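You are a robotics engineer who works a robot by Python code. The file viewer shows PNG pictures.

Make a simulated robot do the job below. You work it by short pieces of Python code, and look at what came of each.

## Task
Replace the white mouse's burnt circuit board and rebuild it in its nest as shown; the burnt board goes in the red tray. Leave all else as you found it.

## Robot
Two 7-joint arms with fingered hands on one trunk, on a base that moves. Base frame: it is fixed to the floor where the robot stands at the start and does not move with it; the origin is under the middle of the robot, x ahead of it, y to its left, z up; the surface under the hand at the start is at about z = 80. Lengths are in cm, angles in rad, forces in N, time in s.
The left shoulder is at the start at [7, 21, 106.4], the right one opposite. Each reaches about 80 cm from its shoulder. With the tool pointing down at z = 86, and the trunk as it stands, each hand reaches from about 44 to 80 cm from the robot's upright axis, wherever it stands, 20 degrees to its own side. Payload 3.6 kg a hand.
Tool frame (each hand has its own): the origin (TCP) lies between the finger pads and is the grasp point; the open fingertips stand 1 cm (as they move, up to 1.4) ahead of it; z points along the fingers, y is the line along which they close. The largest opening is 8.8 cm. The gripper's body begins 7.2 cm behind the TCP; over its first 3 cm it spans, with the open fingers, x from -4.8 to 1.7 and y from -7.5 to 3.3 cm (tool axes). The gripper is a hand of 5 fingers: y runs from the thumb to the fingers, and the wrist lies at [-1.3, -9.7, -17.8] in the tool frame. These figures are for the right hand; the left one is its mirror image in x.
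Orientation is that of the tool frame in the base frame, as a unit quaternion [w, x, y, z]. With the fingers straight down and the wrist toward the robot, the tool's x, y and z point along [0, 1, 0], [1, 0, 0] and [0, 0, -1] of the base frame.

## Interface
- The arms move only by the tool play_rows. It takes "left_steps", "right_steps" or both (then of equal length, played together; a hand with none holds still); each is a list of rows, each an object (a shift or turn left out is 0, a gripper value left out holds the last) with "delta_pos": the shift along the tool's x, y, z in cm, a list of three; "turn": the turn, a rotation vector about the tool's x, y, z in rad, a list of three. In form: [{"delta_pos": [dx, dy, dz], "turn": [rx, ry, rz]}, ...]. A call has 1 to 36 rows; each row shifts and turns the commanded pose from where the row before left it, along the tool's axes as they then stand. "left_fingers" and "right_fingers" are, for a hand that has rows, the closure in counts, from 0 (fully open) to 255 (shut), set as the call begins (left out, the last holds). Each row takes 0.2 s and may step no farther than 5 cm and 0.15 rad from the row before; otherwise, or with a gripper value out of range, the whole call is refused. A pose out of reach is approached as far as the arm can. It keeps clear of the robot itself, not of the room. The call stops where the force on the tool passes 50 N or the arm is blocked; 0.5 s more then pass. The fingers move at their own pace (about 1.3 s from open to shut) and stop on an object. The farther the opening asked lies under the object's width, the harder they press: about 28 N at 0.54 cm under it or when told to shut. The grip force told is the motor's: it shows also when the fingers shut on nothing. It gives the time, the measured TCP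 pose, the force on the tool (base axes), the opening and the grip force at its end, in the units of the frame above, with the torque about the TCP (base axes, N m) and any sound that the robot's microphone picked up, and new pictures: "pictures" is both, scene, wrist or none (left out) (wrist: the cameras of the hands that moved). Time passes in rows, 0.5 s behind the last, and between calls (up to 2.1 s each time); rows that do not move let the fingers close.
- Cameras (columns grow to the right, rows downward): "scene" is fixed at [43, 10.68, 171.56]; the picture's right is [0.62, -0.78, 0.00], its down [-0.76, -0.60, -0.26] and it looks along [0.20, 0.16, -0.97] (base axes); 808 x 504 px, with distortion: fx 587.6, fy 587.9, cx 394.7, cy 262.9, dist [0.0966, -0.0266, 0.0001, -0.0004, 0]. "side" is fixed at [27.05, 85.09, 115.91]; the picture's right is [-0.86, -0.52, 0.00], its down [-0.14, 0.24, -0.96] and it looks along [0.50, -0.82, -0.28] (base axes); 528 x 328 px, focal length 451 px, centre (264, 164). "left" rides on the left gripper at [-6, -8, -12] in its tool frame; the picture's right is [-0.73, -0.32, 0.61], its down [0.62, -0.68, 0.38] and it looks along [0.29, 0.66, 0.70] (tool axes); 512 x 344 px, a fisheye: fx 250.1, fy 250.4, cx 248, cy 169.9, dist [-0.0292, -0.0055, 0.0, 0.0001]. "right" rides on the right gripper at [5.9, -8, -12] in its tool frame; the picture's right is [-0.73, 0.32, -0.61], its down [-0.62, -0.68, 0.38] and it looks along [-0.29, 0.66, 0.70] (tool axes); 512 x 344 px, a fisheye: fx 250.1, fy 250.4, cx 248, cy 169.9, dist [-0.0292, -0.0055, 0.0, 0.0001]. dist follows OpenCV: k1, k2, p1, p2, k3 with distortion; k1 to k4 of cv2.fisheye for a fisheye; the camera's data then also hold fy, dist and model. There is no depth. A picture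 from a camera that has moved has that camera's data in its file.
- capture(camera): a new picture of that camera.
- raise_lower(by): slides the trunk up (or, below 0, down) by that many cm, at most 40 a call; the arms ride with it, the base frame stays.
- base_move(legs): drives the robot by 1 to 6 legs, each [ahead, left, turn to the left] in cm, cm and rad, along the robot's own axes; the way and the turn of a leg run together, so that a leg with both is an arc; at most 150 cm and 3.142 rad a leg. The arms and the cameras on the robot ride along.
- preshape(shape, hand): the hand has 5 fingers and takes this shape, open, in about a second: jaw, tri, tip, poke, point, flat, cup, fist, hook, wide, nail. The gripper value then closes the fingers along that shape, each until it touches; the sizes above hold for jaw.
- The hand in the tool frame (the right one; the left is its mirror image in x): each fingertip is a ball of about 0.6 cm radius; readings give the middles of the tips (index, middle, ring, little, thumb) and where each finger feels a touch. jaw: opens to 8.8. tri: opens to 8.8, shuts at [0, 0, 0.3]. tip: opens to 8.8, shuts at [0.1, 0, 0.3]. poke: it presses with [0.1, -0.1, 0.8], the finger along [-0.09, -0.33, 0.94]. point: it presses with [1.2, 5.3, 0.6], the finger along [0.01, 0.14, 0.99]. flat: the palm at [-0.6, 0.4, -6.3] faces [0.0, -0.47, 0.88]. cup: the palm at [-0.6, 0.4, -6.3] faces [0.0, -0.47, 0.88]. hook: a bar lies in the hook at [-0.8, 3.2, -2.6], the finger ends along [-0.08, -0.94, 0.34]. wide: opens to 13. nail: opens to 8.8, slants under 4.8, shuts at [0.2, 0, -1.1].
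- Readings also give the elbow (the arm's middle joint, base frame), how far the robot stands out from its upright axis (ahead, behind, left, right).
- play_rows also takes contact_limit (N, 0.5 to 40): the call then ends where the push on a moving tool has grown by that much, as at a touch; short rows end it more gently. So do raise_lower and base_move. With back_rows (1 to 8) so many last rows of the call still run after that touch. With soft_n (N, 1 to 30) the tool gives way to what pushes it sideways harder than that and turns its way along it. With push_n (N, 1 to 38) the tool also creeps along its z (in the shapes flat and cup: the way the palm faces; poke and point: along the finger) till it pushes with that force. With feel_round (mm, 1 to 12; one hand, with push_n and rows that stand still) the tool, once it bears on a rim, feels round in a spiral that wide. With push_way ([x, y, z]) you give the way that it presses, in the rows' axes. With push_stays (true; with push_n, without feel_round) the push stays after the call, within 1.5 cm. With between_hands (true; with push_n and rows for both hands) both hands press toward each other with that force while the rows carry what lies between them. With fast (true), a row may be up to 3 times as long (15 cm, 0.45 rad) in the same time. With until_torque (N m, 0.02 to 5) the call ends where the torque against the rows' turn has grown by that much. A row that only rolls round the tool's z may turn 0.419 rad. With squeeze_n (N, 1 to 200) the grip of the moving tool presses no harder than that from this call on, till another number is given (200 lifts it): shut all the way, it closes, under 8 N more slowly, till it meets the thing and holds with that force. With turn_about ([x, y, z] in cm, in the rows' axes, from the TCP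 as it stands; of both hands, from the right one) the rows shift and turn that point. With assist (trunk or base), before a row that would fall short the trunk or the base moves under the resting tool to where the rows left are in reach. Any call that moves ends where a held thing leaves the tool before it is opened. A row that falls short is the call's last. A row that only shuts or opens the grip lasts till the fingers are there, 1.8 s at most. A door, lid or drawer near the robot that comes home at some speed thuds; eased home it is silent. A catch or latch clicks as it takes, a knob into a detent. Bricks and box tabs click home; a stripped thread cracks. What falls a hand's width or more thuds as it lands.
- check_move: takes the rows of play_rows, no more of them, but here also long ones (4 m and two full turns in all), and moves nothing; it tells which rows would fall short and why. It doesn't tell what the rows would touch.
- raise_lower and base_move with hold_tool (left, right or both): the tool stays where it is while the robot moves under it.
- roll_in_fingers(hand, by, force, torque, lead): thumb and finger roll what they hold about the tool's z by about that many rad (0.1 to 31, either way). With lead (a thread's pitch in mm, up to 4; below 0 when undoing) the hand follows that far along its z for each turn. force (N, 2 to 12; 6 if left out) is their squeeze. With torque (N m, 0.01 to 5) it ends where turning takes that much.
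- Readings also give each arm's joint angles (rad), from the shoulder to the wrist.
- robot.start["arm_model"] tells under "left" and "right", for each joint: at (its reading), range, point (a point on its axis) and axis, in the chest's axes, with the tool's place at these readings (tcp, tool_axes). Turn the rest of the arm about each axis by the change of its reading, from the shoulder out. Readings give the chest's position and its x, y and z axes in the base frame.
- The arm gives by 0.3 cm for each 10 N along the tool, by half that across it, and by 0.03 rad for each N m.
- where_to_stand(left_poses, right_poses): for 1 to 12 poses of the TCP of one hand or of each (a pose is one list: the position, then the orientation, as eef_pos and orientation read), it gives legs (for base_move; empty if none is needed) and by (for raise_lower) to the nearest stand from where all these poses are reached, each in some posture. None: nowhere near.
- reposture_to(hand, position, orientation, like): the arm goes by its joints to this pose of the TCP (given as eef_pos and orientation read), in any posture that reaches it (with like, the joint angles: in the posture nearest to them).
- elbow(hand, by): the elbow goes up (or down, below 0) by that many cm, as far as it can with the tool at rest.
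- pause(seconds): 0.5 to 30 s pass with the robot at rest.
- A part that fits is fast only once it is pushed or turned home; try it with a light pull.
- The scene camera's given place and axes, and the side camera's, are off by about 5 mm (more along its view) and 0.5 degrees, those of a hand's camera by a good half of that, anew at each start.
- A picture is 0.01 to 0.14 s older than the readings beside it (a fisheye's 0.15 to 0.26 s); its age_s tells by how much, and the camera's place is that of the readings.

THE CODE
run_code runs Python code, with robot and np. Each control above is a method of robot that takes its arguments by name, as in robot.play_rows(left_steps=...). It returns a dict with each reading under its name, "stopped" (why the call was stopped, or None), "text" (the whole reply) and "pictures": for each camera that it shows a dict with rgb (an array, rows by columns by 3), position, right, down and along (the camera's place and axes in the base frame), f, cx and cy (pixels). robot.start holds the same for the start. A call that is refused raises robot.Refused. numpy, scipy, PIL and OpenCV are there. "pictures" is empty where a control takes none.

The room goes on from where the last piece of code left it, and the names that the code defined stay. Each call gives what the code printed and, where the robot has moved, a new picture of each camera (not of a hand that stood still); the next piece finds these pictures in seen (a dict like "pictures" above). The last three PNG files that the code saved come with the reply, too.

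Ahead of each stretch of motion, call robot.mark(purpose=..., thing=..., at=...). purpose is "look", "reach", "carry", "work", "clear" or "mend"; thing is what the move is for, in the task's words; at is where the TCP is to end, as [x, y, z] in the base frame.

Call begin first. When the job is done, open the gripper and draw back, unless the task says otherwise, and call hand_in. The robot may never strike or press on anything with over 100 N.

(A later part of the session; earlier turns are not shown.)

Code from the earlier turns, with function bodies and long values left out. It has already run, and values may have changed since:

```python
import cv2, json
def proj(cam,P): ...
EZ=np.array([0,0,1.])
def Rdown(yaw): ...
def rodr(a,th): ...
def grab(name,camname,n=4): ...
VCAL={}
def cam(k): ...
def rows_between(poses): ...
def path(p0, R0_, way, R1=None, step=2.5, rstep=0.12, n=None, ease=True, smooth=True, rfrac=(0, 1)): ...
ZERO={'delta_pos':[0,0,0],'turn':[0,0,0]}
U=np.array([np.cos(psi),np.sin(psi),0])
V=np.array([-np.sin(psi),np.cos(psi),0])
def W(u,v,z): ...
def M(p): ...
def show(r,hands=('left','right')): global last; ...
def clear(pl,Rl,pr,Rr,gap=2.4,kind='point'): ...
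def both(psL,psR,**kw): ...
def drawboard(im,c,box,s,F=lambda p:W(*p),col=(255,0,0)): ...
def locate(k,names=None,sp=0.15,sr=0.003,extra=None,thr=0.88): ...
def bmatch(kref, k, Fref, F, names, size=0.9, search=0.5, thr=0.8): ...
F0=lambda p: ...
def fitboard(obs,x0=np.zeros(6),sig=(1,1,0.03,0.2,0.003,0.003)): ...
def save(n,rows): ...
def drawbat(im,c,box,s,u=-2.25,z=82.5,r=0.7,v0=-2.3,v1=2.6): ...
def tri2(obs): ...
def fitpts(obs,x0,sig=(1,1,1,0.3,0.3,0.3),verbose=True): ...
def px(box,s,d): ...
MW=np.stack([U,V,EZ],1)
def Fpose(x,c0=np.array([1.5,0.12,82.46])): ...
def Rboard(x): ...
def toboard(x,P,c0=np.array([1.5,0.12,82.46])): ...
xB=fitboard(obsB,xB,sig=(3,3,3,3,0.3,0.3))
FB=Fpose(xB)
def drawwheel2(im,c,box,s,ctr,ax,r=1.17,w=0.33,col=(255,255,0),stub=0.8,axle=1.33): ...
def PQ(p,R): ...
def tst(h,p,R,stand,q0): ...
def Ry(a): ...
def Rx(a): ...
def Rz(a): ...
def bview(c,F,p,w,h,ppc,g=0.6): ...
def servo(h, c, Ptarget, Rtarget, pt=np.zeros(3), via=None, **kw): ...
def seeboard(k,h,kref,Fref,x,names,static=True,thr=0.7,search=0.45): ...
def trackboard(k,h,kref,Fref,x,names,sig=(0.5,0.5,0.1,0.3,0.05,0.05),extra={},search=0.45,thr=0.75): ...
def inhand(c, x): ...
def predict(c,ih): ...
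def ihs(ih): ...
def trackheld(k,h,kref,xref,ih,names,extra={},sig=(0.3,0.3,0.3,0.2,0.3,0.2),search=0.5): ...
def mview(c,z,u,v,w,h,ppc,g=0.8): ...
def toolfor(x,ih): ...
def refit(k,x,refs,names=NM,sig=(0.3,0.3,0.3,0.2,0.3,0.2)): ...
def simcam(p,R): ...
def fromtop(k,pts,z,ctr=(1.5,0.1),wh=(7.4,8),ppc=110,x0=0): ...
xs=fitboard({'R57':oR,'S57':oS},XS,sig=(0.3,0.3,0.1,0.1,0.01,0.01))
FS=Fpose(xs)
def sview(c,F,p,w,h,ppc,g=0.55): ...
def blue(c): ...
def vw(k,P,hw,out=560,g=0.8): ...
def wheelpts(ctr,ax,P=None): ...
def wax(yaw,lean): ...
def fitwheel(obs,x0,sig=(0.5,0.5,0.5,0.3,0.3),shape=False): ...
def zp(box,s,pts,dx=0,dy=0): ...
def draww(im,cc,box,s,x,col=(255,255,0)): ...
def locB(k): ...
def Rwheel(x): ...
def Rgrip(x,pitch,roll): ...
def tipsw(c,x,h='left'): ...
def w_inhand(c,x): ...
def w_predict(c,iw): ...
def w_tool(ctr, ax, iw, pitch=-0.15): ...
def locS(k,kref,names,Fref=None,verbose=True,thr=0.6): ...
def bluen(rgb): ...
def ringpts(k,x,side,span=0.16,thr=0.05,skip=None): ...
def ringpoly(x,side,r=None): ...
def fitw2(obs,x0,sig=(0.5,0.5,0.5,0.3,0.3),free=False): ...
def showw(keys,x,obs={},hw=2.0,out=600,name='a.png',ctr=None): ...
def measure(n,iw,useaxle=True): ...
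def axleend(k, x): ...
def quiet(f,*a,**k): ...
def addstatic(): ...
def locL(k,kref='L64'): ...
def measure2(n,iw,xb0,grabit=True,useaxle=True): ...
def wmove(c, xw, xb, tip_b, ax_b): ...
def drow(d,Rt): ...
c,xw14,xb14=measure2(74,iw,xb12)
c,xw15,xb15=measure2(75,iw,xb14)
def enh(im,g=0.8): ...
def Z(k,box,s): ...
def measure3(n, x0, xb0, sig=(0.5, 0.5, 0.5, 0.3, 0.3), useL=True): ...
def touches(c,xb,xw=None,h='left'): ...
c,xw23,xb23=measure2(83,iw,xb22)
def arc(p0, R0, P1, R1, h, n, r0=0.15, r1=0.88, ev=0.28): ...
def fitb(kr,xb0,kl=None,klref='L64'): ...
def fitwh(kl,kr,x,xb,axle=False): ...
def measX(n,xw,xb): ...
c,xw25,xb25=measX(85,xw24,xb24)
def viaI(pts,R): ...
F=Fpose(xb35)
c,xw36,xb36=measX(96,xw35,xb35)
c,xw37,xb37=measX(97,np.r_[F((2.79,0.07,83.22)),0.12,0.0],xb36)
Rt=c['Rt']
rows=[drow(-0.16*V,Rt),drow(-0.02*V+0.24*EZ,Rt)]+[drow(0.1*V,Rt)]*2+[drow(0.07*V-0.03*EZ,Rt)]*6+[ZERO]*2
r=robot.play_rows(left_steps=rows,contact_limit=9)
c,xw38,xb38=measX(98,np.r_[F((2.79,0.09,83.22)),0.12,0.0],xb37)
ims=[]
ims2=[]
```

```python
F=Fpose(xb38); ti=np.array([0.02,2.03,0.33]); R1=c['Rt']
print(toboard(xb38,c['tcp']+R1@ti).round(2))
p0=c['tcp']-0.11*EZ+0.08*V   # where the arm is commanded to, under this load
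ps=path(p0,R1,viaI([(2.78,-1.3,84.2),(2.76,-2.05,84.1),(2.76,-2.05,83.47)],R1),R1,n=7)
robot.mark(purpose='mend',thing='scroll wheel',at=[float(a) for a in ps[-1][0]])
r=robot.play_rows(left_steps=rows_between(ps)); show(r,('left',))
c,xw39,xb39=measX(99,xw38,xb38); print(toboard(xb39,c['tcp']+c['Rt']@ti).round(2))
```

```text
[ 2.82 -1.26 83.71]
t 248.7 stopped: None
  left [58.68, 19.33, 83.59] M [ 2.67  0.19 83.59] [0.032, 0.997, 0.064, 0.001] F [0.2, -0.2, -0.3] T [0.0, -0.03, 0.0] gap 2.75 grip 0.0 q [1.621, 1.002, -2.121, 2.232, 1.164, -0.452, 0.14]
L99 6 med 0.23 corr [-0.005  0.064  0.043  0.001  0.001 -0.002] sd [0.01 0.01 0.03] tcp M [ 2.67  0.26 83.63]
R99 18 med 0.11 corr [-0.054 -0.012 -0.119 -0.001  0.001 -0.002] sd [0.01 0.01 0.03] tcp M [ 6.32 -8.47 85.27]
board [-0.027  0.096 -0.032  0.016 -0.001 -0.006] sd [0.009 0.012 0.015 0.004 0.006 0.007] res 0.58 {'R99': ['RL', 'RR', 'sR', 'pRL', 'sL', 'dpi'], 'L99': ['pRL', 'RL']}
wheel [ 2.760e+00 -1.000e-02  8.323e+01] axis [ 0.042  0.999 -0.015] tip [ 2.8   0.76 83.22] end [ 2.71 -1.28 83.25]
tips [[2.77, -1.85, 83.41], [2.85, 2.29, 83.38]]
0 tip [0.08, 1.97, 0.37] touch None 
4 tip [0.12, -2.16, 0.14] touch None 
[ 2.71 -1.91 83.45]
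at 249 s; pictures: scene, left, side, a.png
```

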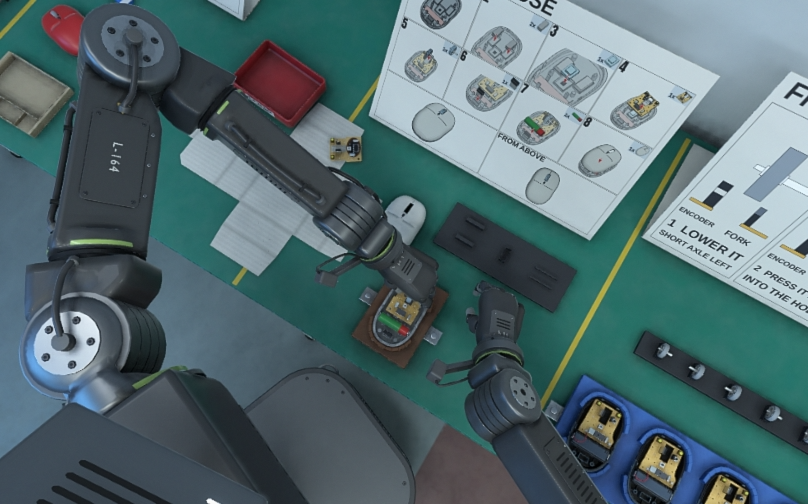

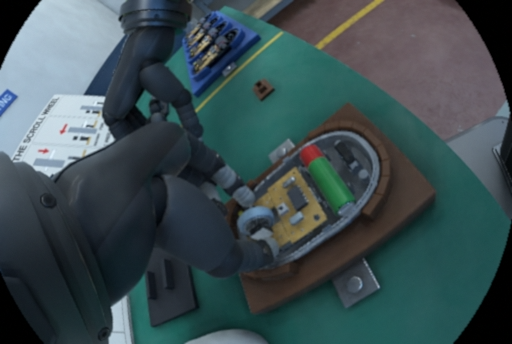

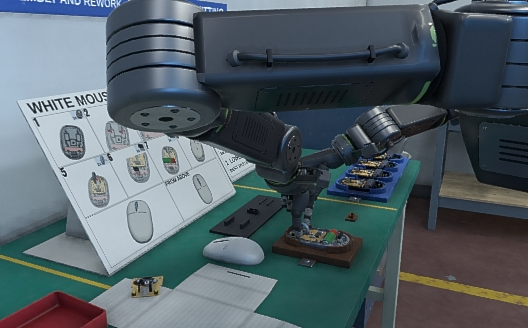

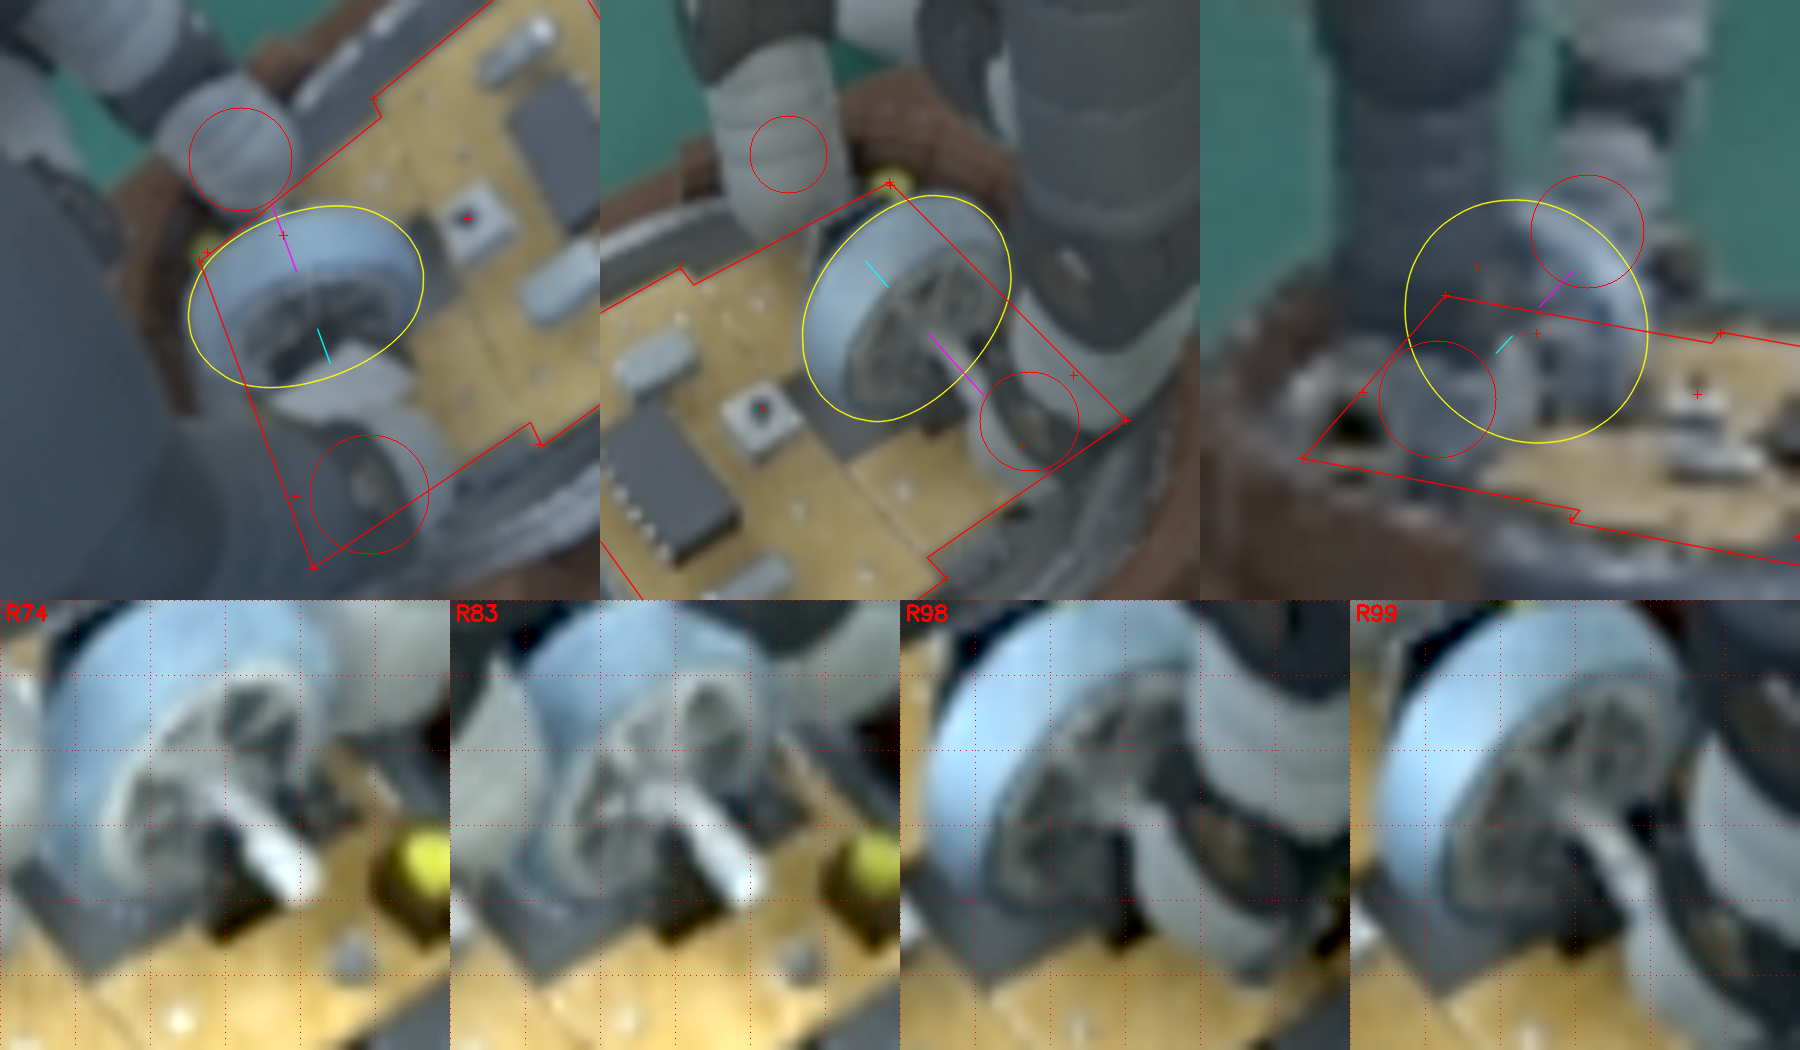

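```python
Rt=c['Rt']
robot.mark(purpose='work',thing='scroll wheel',at=[float(a) for a in c['tcp']+0.5*V-0.05*EZ])
rows=[drow(0.12*V,Rt)]*2+[drow(0.09*V-0.022*EZ,Rt)]*6+[ZERO]*2
r=robot.play_rows(left_steps=rows,contact_limit=7); show(r,('left',))
c,xw40,xb40=measX(100,np.r_[F((2.78,0.07,83.22)),0.12,0.0],xb39); print(toboard(xb40,c['tcp']+c['Rt']@ti).round(2))
```

```text
t 251.4 stopped: None
  left [58.41, 20.03, 83.47] M [ 2.49  0.92 83.47] [0.033, 0.997, 0.063, 0.001] F [-1.0, -2.4, 2.3] T [-0.02, 0.0, -0.02] gap 2.73 grip 0.1 q [1.656, 1.021, -2.166, 2.244, 1.171, -0.431, 0.126]
  | left_mean force: [0.16, -4.12, 1.42]
  | left_touch: [[0.11, 1.94, 0.55], -, -, -, -]
  | right_mean force: [-0.28, -0.02, 0.11]
L100 7 med 0.22 corr [ 0.081 -0.072 -0.033  0.002 -0.    -0.003] sd [0.01 0.01 0.03] tcp M [ 2.56  0.84 83.44]
R100 19 med 0.12 corr [-0.052 -0.057 -0.136  0.     0.001 -0.003] sd [0.01 0.01 0.03] tcp M [ 6.29 -8.56 85.26]
board [-0.022  0.118 -0.02   0.019 -0.006 -0.   ] sd [0.009 0.012 0.015 0.004 0.006 0.007] res 0.74 {'R100': ['RL', 'RR', 'sR', 'pRL', 'sL', 'dpi'], 'L100': ['pRL', 'RL']}
wheel [2.790e+00 3.000e-02 8.325e+01] axis [ 0.038  0.999 -0.009] tip [ 2.82  0.8  83.24] end [ 2.74 -1.24 83.26]
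tips [[2.54, -1.38, 83.15], [2.71, 2.36, 83.12]]
0 tip [-0.02, 2.05, 0.43] touch [ 2.67 -1.28 83.02] 
4 tip [0.09, -1.69, 0.24] touch None 
[ 2.58 -1.35 83.25]
at 251 s; pictures: scene, left, side, a.png
```

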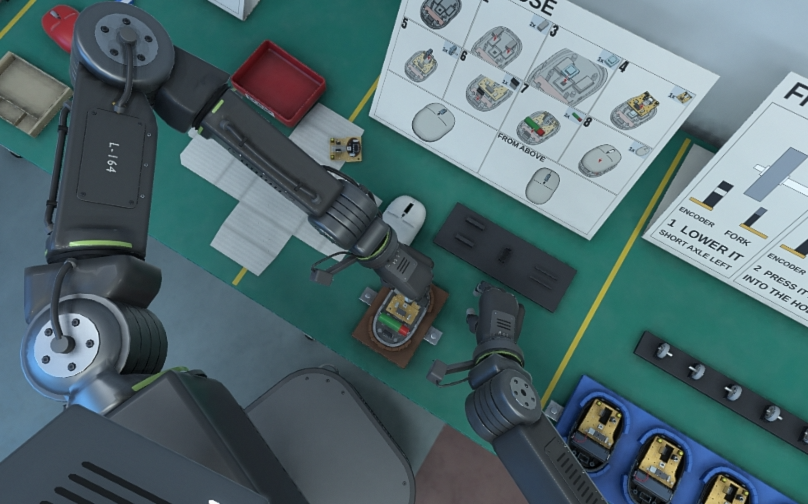

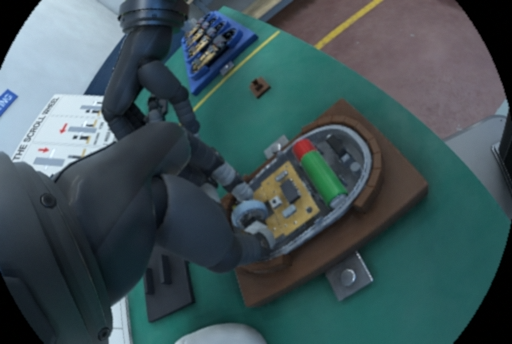

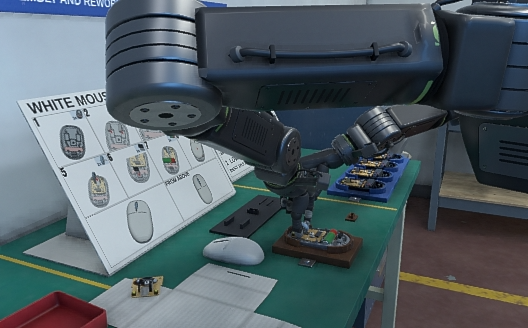

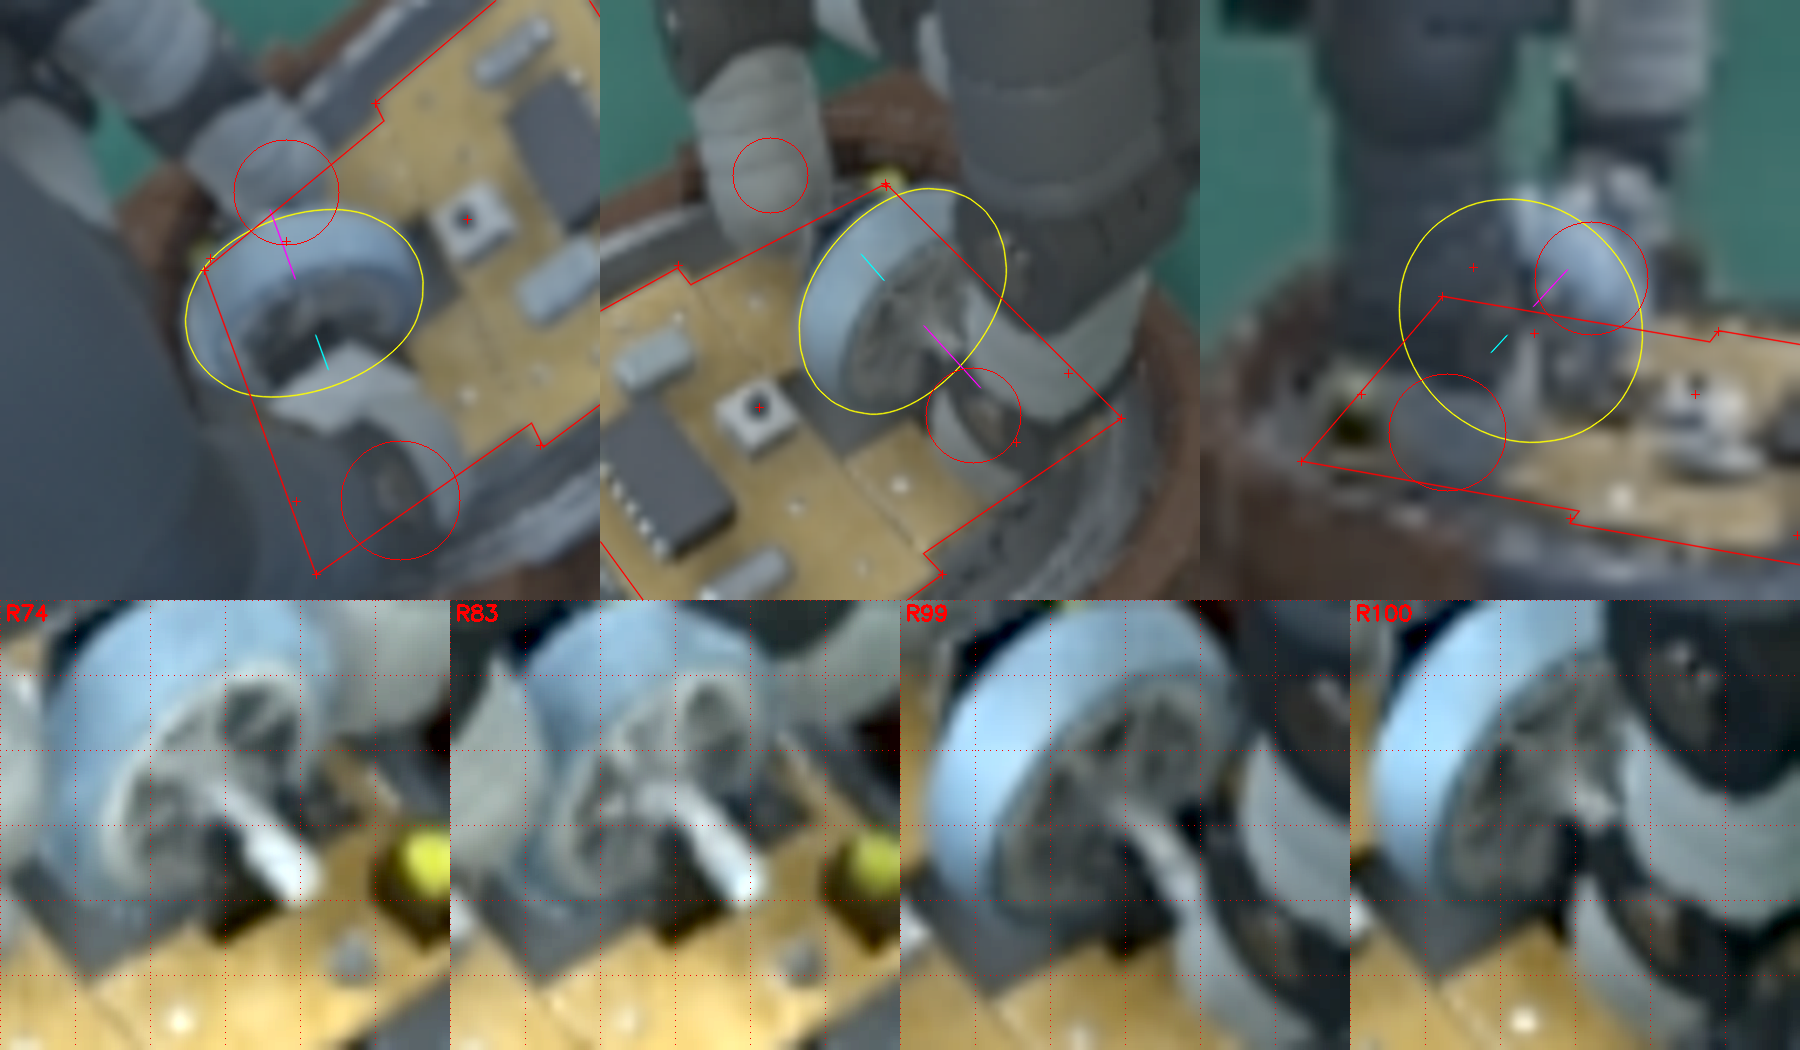

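```python
F=Fpose(xb40)
print('burnt heading',xB, [FB(p).round(2) for p in ((2.77,0.8,83.3),(2.77,0.8,82.46))])
RB=Rdown(np.arctan2(*(FB((0,0,83))-FB((1,0,83)))[[1,0]]))
print('yaw',np.arctan2(RB[1,1],RB[0,1]))
MIDL=np.array([0.03,-0.05,0.32])
PBg=FB((2.77,0.8,83.3))-RB@MIDL; PBh=PBg+2.6*EZ
# left: back off, up, over to the burnt board
pl=c['tcp']-0.04*EZ+0.08*V; Rl=c['Rt']
L1=path(pl,Rl,[pl-0.78*V+0.12*EZ+0.1*U],Rl,n=3)
L2=path(L1[-1][0],Rl,[L1[-1][0]+5*EZ,PBh+4*EZ,PBh],RB,n=19,rfrac=(0.15,0.9))
psL=L1+L2[1:]
# right: in beside the wheel
cr=cam('R100'); pr,Rr=cr['tcp'],cr['Rt']
RP=rodr(U,0.28)@rodr(V,-0.09)@Rdown(0.12+xb40[3]); print((MW.T@RP).round(2))
MIDR=np.array([0.04,-0.03,0.33])
PRh=F((2.8,-1.35,84.6))-RP@MIDR
psR=[(pr,Rr)]*11+path(pr,Rr,[(pr+PRh)/2+1.3*EZ,PRh+0.9*EZ-0.3*V,PRh],RP,n=11,rfrac=(0,0.85))
print(len(psL),len(psR))
for i in range(0,len(psL),2): print(i,M(psL[i][0]).round(1),M(psR[i][0]).round(1),clear(*psL[i],*psR[i],kind='tip')['all'])
print(robot.check_move(left_steps=rows_between(psL),right_steps=rows_between(psR))['text'][:400])
```

```text
burnt heading [ 1.74202219e+01  2.26468147e+01 -2.23653101e+00  2.17953910e+00
  3.36164729e-03  1.16711443e-02] [array([70.75, 44.19, 81.05]), array([70.76, 44.18, 80.21])]
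yaw -0.842033938283375
[[-0.02  1.    0.09]
 [ 0.96 -0.01  0.28]
 [ 0.27  0.09 -0.96]]
23 23
0 [ 2.6  0.9 83.4] [ 6.3 -8.6 85.3] (np.float64(5.9), np.int64(9), 12)
2 [ 2.6  0.4 83.5] [ 6.3 -8.6 85.3] (np.float64(5.3), np.int64(9), 12)
4 [ 2.7  0.1 84.4] [ 6.3 -8.6 85.3] (np.float64(5.3), np.int64(9), 12)
6 [ 3.   0.7 86.8] [ 6.3 -8.6 85.3] (np.float64(5.8), np.int64(3), 1)
8 [ 4.7  3.3 87.9] [ 6.3 -8.6 85.3] (np.float64(8.0), np.int64(9), 1)
10 [ 6.9  6.8 88.2] [ 6.3 -8.6 85.3] (np.float64(10.9), np.int64(9), 9)
12 [ 9.4 10.5 88.3] [ 6.1 -8.2 85.4] (np.float64(14.2), np.int64(9), 9)
14 [11.8 14.4 88.2] [ 5.5 -6.9 85.8] (np.float64(17.4), np.int64(9), 9)
16 [14.2 18.  87.9] [ 4.7 -5.2 86.1] (np.float64(20.4), np.int64(9), 9)
18 [16.2 21.1 87.4] [ 3.7 -3.4 86.1] (np.float64(22.9), np.int64(1), 9)
20 [17.5 23.2 86. ] [ 3.  -1.9 85.7] (np.float64(24.4), np.int64(1), 9)
22 [17.6 23.4 84. ] [ 2.8 -1.3 84.9] (np.float64(24.0), np.int64(1), 9)
every row is in reach
left fingertips at the last pose, as now bent (base frame): [[72.2, 42.5, 83.6], [71.1, 44.8, 88.0], [71.8, 45.9, 88.7], [72.5, 46.7, 89.2], [69.6, 45.4, 83.7]]
right fingertips at the last pose, as now bent (base frame): [[60.6, 18.4, 84.7], [58.6, 16.2, 88.4], [58.5, 14.6, 88.7], [58.5, 13.5, 88.9], [57.5, 17.9, 84.4]]
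at 251 s; pictures: scene, side
```

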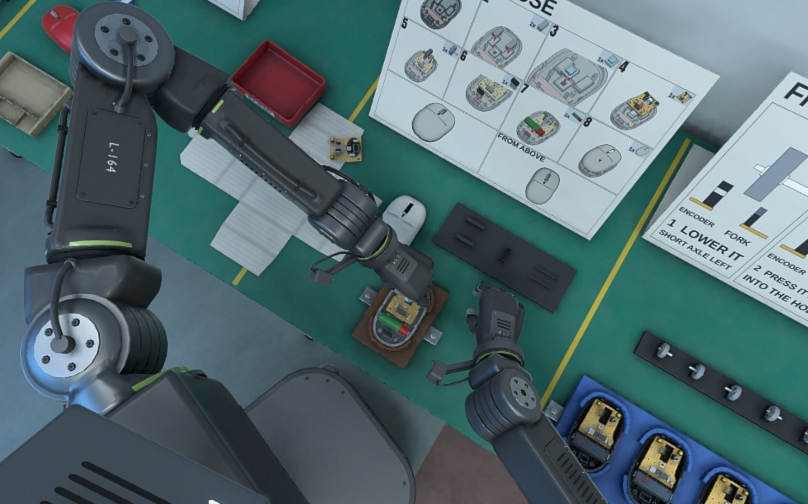

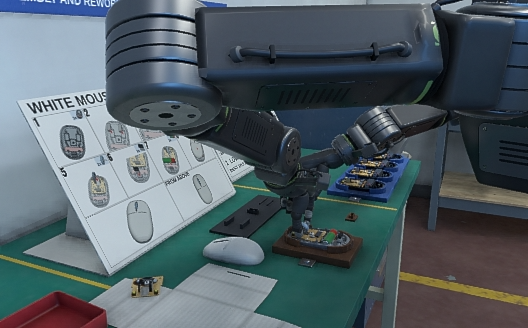

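```python
L2=path(L1[-1][0],Rl,[L1[-1][0]+2.9*EZ],Rl,n=4)
robot.mark(purpose='clear',thing='scroll wheel',at=[float(a) for a in L2[-1][0]])
r=robot.play_rows(left_steps=rows_between(L1+L2[1:])); show(r,('left',))
c,xw41,xb41=measX(101,xw40,xb40)
xw41,obs=fitwh('L101','R101',xw41,xb41,axle=True)
save('b.png',[[bview(cam(k),Fpose(xk),(2.8,-0.5,83.21),3,3,140,0.8) for k,xk in (('R74',xb14),('R85',xb25),('R101',xb41))]])
```

```text
t 253.2 stopped: None
  left [58.58, 19.21, 86.56] M [2.560e+00 8.000e-02 8.656e+01] [0.032, 0.997, 0.064, 0.001] F [0.3, 1.0, -0.4] T [0.02, 0.01, -0.01] gap 2.84 grip 0.0 q [1.726, 1.016, -2.129, 2.274, 1.267, -0.487, 0.117]
L101 7 med 0.24 corr [ 0.117  0.003 -0.272  0.001 -0.002 -0.001] sd [0.01 0.02 0.03] tcp M [2.680e+00 7.000e-02 8.629e+01]
R101 20 med 0.12 corr [-0.052 -0.004 -0.12  -0.001  0.001 -0.003] sd [0.01 0.01 0.03] tcp M [ 6.32 -8.48 85.26]
board [-0.028  0.033 -0.018 -0.002 -0.004 -0.003] sd [0.008 0.01  0.013 0.003 0.006 0.006] res 0.63 {'R101': ['bR', 'RL', 'RR', 'sR', 'pFR', 'pRL', 'sL', 'dpi'], 'L101': ['pRL', 'RL', 'sL']}
wheel [2.680e+00 5.000e-02 8.342e+01] axis [ 0.16   0.91  -0.383] tip [ 2.8   0.75 83.12] end [ 2.47 -1.1  83.9 ]
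tips [[2.7, -2.04, 86.1], [2.72, 2.0, 86.02]]
0 tip [-0.03, 2.05, 0.32] touch None 
4 tip [0.03, -1.99, 0.17] touch None 
wheel [2.660e+00 4.000e-02 8.345e+01] axis [ 0.162  0.922 -0.352] tip [ 2.79  0.75 83.18] end [ 2.46 -1.14 83.9 ]
at 253 s; pictures: scene, left, side, a.png, b.png
```

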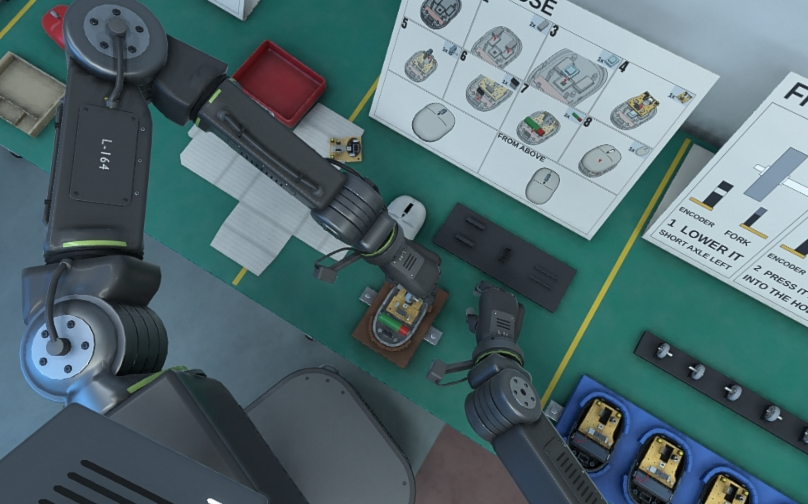

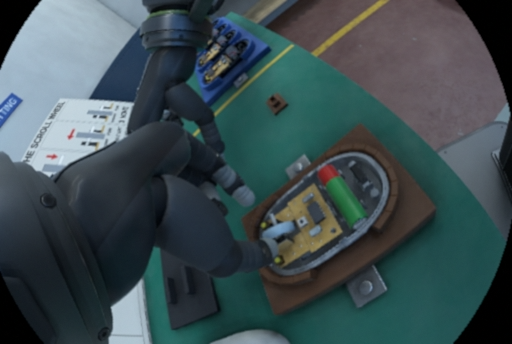

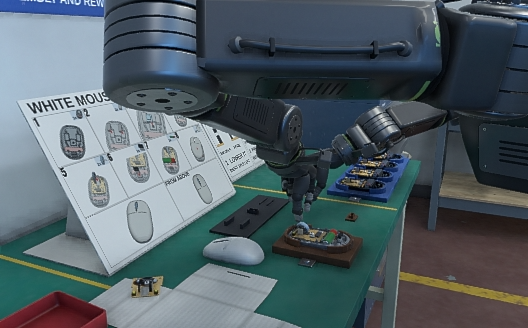

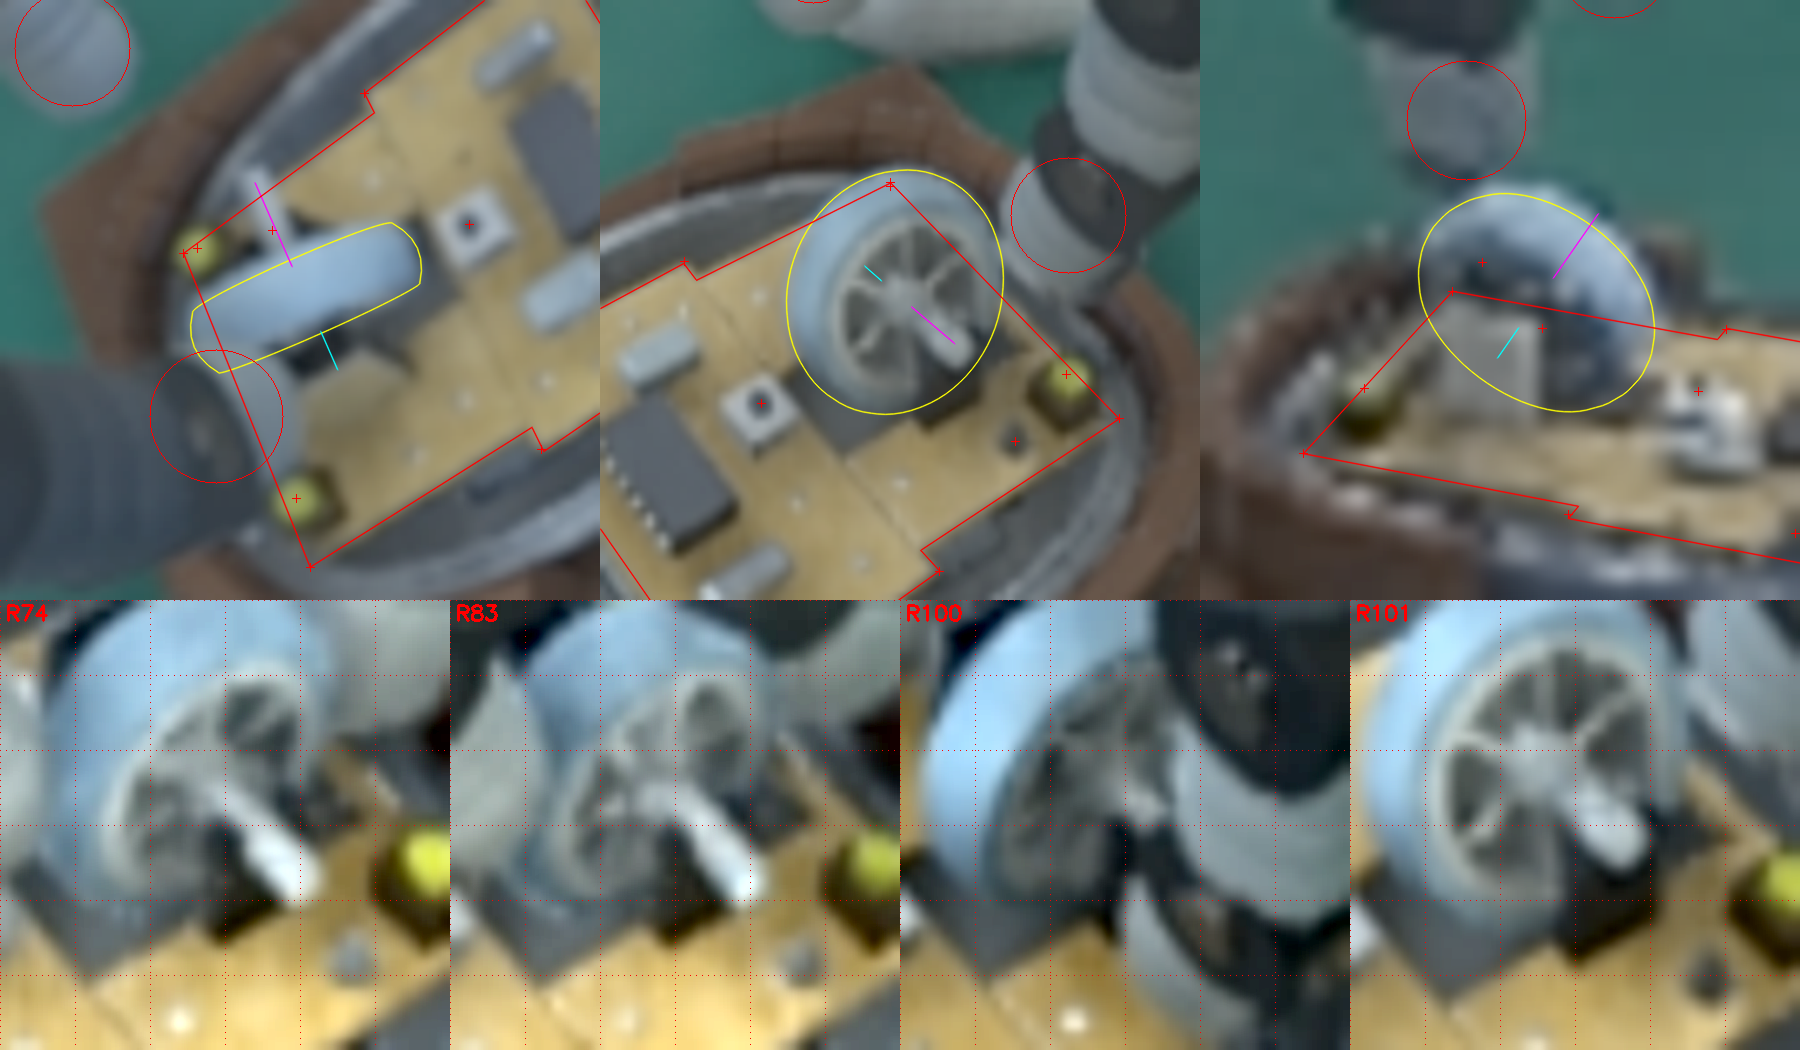

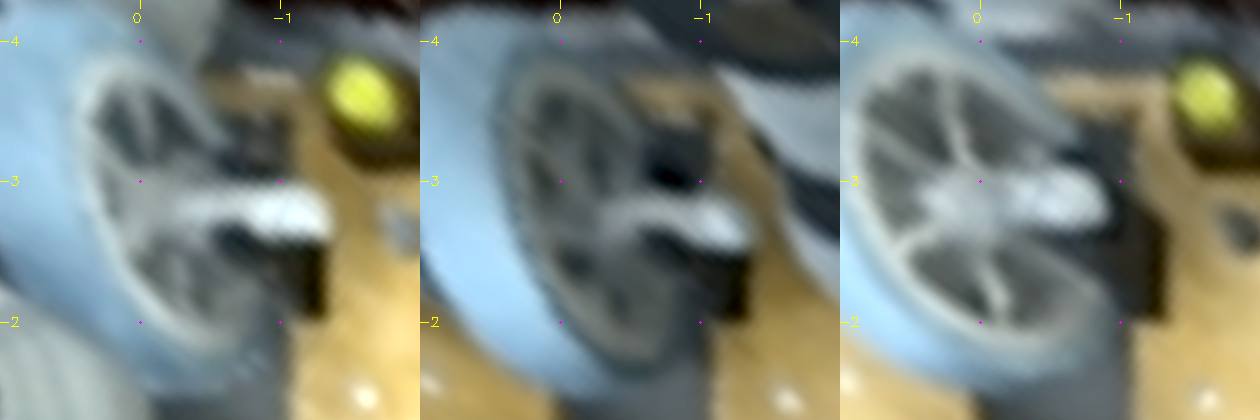

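```python
F=Fpose(xb41); cr=cam('R101'); pr,Rr=cr['tcp'],cr['Rt']; pl,Rl=c['tcp'],c['Rt']
RP=rodr(U,0.28)@rodr(V,-0.09)@Rdown(0.12+0.005)
PRh=F((2.75,-1.45,85.0))-RP@MIDR
PLw=W(7.0,7.3,87.2); RLw=Rdown(-1.33)
print(clear(PLw,RLw,F((2.75,-0.6,83.5))-RP@MIDR,RP,kind='tip'))
psL=path(pl,Rl,[PLw],RLw,n=7); psL+=[psL[-1]]*5
psR=[(pr,Rr)]*2+path(pr,Rr,[(pr+PRh)/2+1.0*EZ,PRh+0.7*EZ-0.3*V,PRh],RP,n=10,rfrac=(0,0.85))
print([clear(*a,*b,kind='tip')['all'][0] for a,b in zip(psL,psR)])
robot.mark(purpose='reach',thing='scroll wheel',at=[float(a) for a in PRh])
r=both(psL,psR,right_fingers=224,left_fingers=200)
print(r['right_fingertips'],r['left_fingertips'])
def measR(n,xw,xb,useL=True):
    kl,kr,kd='L%d'%n,'R%d'%n,'D%d'%n
    grab(kl,'left',n=8); grab(kr,'right',n=8); grab(kd,'side',n=6)
    locate(kl); c=locate(kr); xb=fitb(kr,xb,kl); F=Fpose(xb); ims=[]
    tips=[c['tcp']+c['Rt']@np.array(last['right_fingertips'][i]) for i in (0,4)]
    print('tips',[toboard(xb,t).round(2).tolist() for t in tips]); touches(c,xb,h='right')
    raw=[]
    for k in (kl,kr,kd):
        cc,b2,s2,im=vw(k,F((2.8,0.0,83.4)),2.8,600,0.7); raw.append(enh(im,1.0)); draww(im,cc,b2,s2,xw); drawboard(im,cc,b2,s2,F)
        for t in tips:
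            uv=(proj(cc,t)[0]+0.5-b2[:2])*s2; rr=np.linalg.norm(proj(cc,t+0.55*cc['right'])[0]-proj(cc,t)[0])*s2; cv2.circle(im,(int(uv[0]),int(uv[1])),int(rr),(255,0,0),1)
        ims.append(im)
    save('a.png',[ims,raw]); return c,xb
cR,xb42=measR(102,xw41,xb41)
```

```text
{'all': (np.float64(4.3), np.int64(9), 1), 'cam': (np.float64(10.6), np.int64(4), 4), 'body': (np.float64(4.8), np.int64(1), 1)}
[np.float64(5.2), np.float64(5.6), np.float64(6.4), np.float64(7.0), np.float64(7.7), np.float64(7.9), np.float64(7.9), np.float64(7.7), np.float64(6.9), np.float64(6.1), np.float64(5.5), np.float64(5.1), np.float64(5.0)]
t 256.7 stopped: None
  left [62.07, 27.03, 87.49] M [ 6.96  7.43 87.49] [0.004, 0.993, 0.117, -0.002] F [-1.0, -0.5, 0.1] T [0.01, -0.01, 0.0] gap 1.82 grip 0.0 q [1.77, 1.241, -2.131, 2.218, 1.529, -0.592, -0.211]
  right [59.07, 17.72, 85.15] M [ 2.87 -1.45 85.15] [-0.075, 0.658, 0.738, 0.129] F [0.0, 0.0, -0.1] T [0.05, 0.02, -0.01] gap 1.06 grip 0.0 q [1.101, 0.379, -1.62, 2.142, -2.779, 1.29, -1.534]
[[-0.04, 1.05, 0.39], [-0.82, -0.3, -3.96], [-2.09, -0.61, -4.6], [-3.01, -0.68, -5.22], [-0.01, -1.19, 0.14]] [[-0.12, 1.56, 0.28], [0.78, -0.3, -3.87], [1.95, -0.56, -4.69], [3.04, -0.71, -5.22], [-0.08, -1.57, 0.31]]
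L102 11 med 0.30 corr [ 0.12   0.029 -0.078 -0.003 -0.003  0.002] sd [0.01 0.01 0.02] tcp M [ 7.08  7.44 87.41]
R102 20 med 0.16 corr [-0.054  0.066 -0.073  0.     0.001  0.   ] sd [0.01 0.01 0.02] tcp M [ 2.76 -1.44 85.2 ]
board [-0.042  0.029 -0.035  0.002 -0.004  0.   ] sd [0.01  0.009 0.016 0.004 0.007 0.008] res 0.64 {'R102': ['RL', 'RR', 'sR', 'pRL', 'sL', 'dpi'], 'L102': ['pRL', 'RL', 'sL']}
tips [[3.88, -1.43, 84.94], [1.62, -1.43, 84.99]]
0 tip [-0.04, 1.05, 0.39] touch None 
4 tip [-0.01, -1.19, 0.14] touch None
at 257 s; pictures: scene, right, left, side, a.png
```

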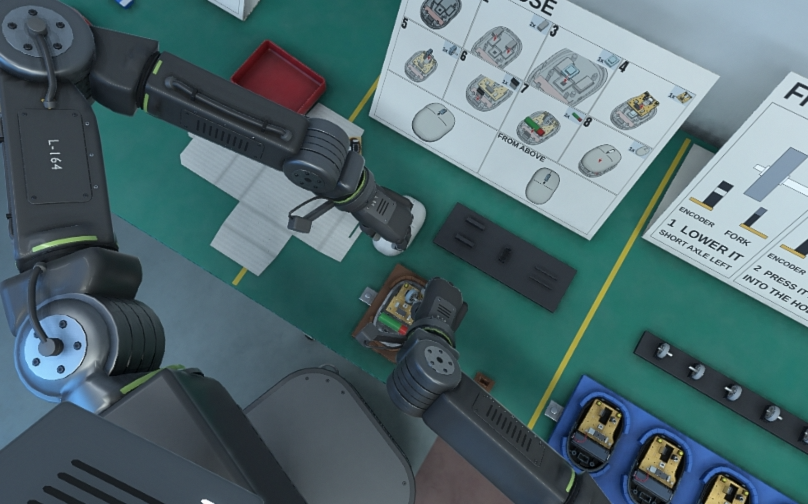

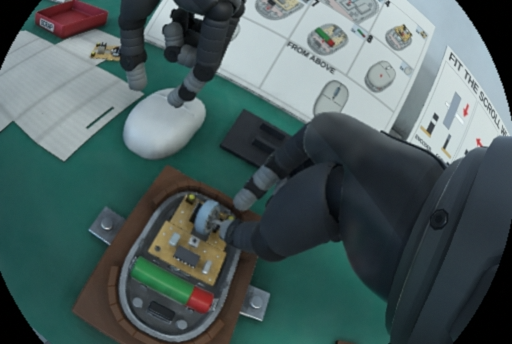

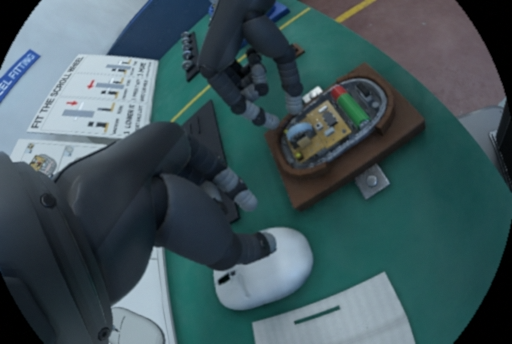

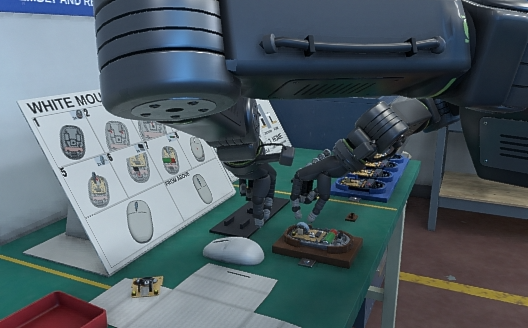

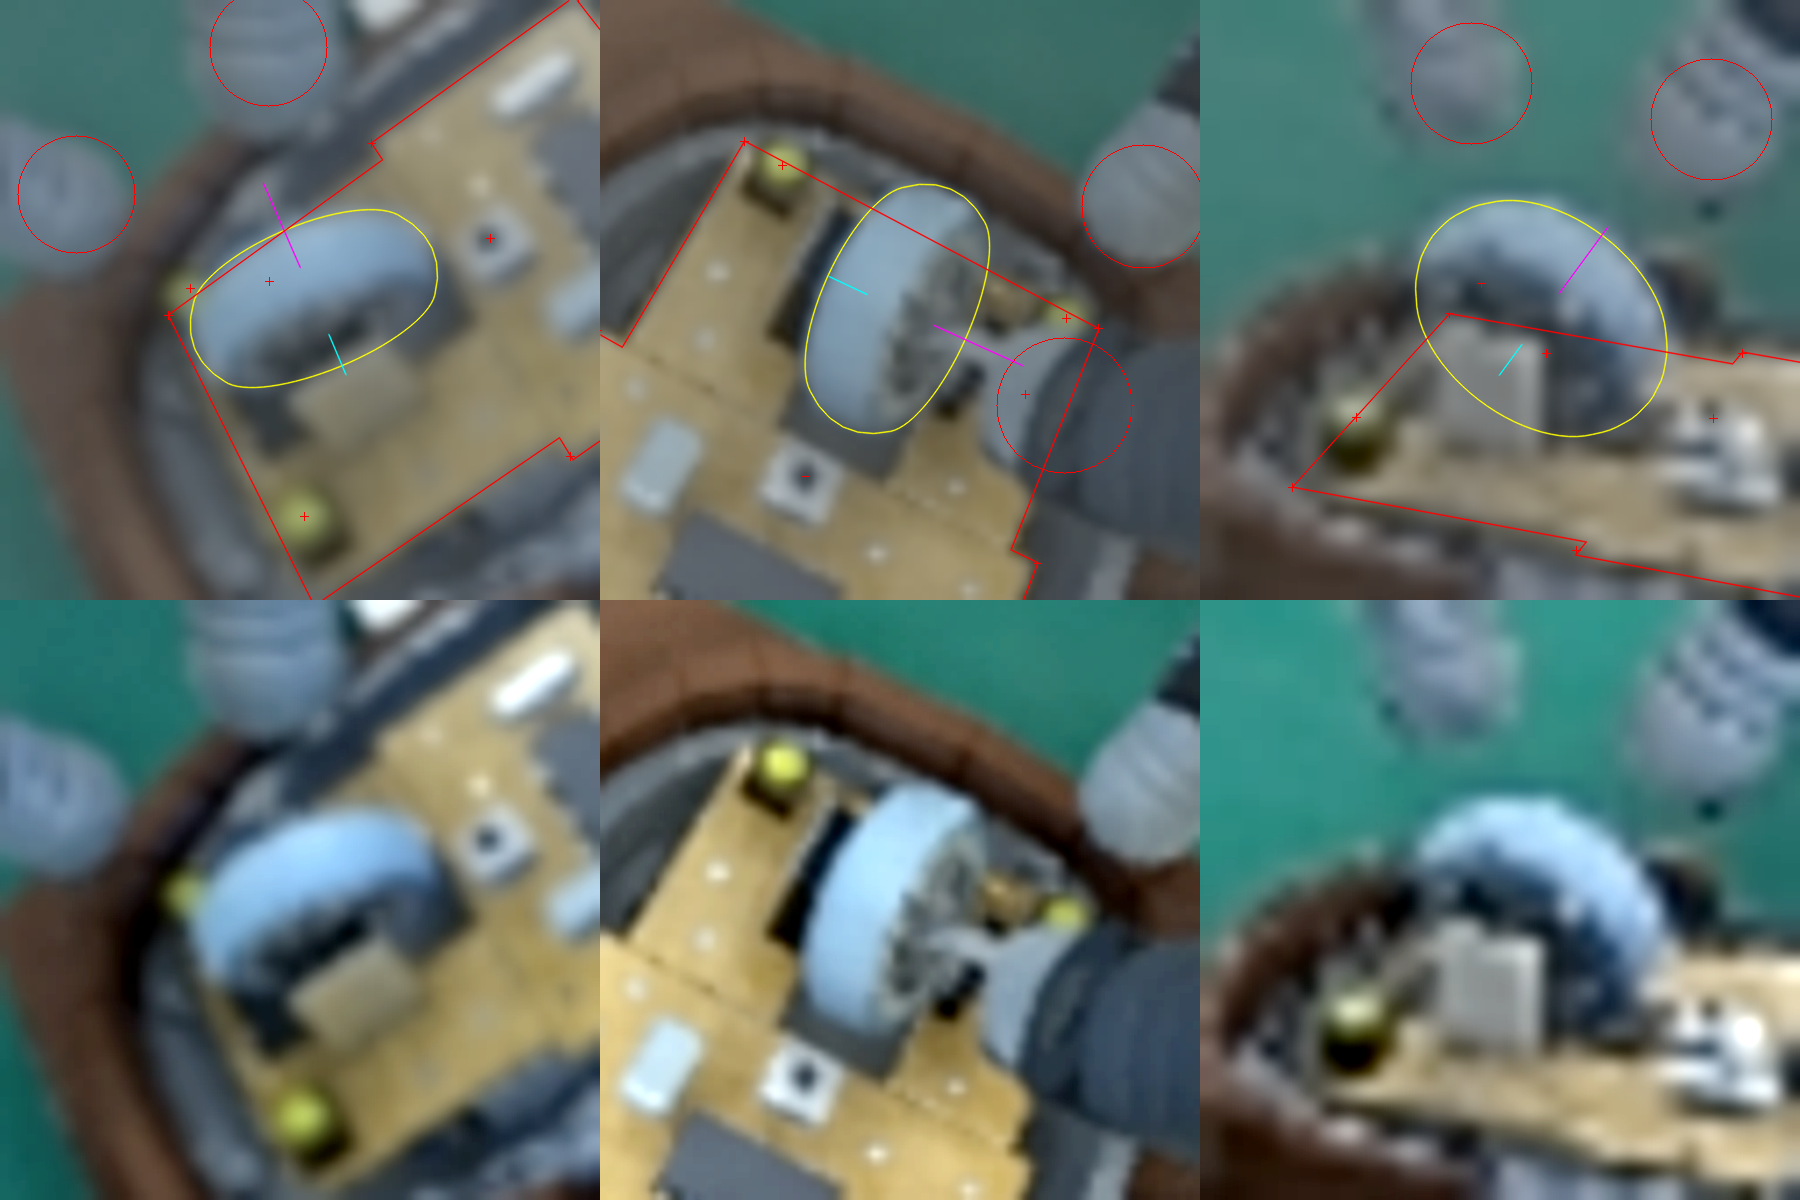

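```python
def dcyl(p,ctr,ax,r,h0,h1):
    d=np.array(p)-ctr; a=d@ax; rad=np.linalg.norm(d-a*ax); da=max(h0-a,a-h1); dr=rad-r
    return np.hypot(max(da,0),max(dr,0))+min(max(da,dr),0)
def dbox(p,lo,hi):
    q=np.maximum(np.array(lo)-p,p-np.array(hi)); return np.linalg.norm(np.maximum(q,0))+min(q.max(),0)
Wt=(np.array([2.67,0.045,83.44]),np.array([0.16,0.915,-0.37])); Wl=(np.array([2.79,0.03,83.22]),np.array([0,1.,0]))
for v,z in ((-1.43,84.96),(-1.05,84.6),(-1.0,84.3),(-0.97,84.0),(-0.9,83.85),(-0.8,83.7),(-0.8,83.55),(-0.6,83.5)):
    out=[]
    for p in (np.array([3.9,v,z+0.03]),np.array([1.66,v,z-0.03])):
        out.append([round(dcyl(p,*Wt,1.19,-.325,.325),2),round(dcyl(p,*Wt,0.14,-1.27,0),2),round(dcyl(p,*Wl,1.19,-.325,.325),2),round(dbox(p,(2.42,-.87,82.4),(3.2,-.67,83.56)),2),round(dcyl(p,np.array([3.75,-1.46,82.46]),EZ,0.33,0,0.58),2),round(dbox(p,(.72,-.19,82.4),(1.34,.43,82.9)),2)])
    print(v,z,'idx(wheel,axle,level,fork,btn,dpi)',[float(a) for a in out[0]],'thumb',[float(a) for a in out[1]])
print(robot.start['arm_model']['right'][5] if isinstance(robot.start['arm_model']['right'],list) else {k:np.round(v,2).tolist() for k,v in robot.start['arm_model']['right'].items() if k=='range'})
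```

```text
-1.43 84.96 idx(wheel,axle,level,fork,btn,dpi) [1.51, 1.69, 1.45, 1.69, 1.95, 3.53] thumb [1.74, 1.23, 1.42, 1.66, 2.58, 2.4]
-1.05 84.6 idx(wheel,axle,level,fork,btn,dpi) [1.01, 1.47, 0.97, 1.29, 1.59, 3.21] thumb [1.26, 0.91, 0.95, 1.28, 2.36, 1.91]
-1.0 84.3 idx(wheel,axle,level,fork,btn,dpi) [0.82, 1.35, 0.8, 1.05, 1.3, 3.04] thumb [1.1, 0.75, 0.79, 1.05, 2.19, 1.62]
-0.97 84.0 idx(wheel,axle,level,fork,btn,dpi) [0.66, 1.27, 0.7, 0.85, 1.01, 2.9] thumb [0.96, 0.68, 0.7, 0.87, 2.04, 1.36]
-0.9 83.85 idx(wheel,axle,level,fork,btn,dpi) [0.54, 1.24, 0.61, 0.77, 0.88, 2.83] thumb [0.84, 0.69, 0.61, 0.8, 1.99, 1.21]
-0.8 83.7 idx(wheel,axle,level,fork,btn,dpi) [0.4, 1.22, 0.51, 0.72, 0.77, 2.76] thumb [0.69, 0.72, 0.51, 0.77, 1.97, 1.03]
-0.8 83.55 idx(wheel,axle,level,fork,btn,dpi) [0.35, 1.22, 0.51, 0.7, 0.64, 2.72] thumb [0.64, 0.76, 0.51, 0.76, 1.92, 0.93]
-0.6 83.5 idx(wheel,axle,level,fork,btn,dpi) [0.17, 1.18, 0.3, 0.7, 0.73, 2.67] thumb [0.44, 0.78, 0.3, 0.76, 1.98, 0.77]
{'range': [[-1.15, 2.97], [-0.4, 2.57], [-2.57, 2.57], [0.03, 2.51], [-2.86, 2.86], [-1.41, 1.41], [-3.0, 3.0]]}
at 257 s; pictures: none, as the robot has not moved
```

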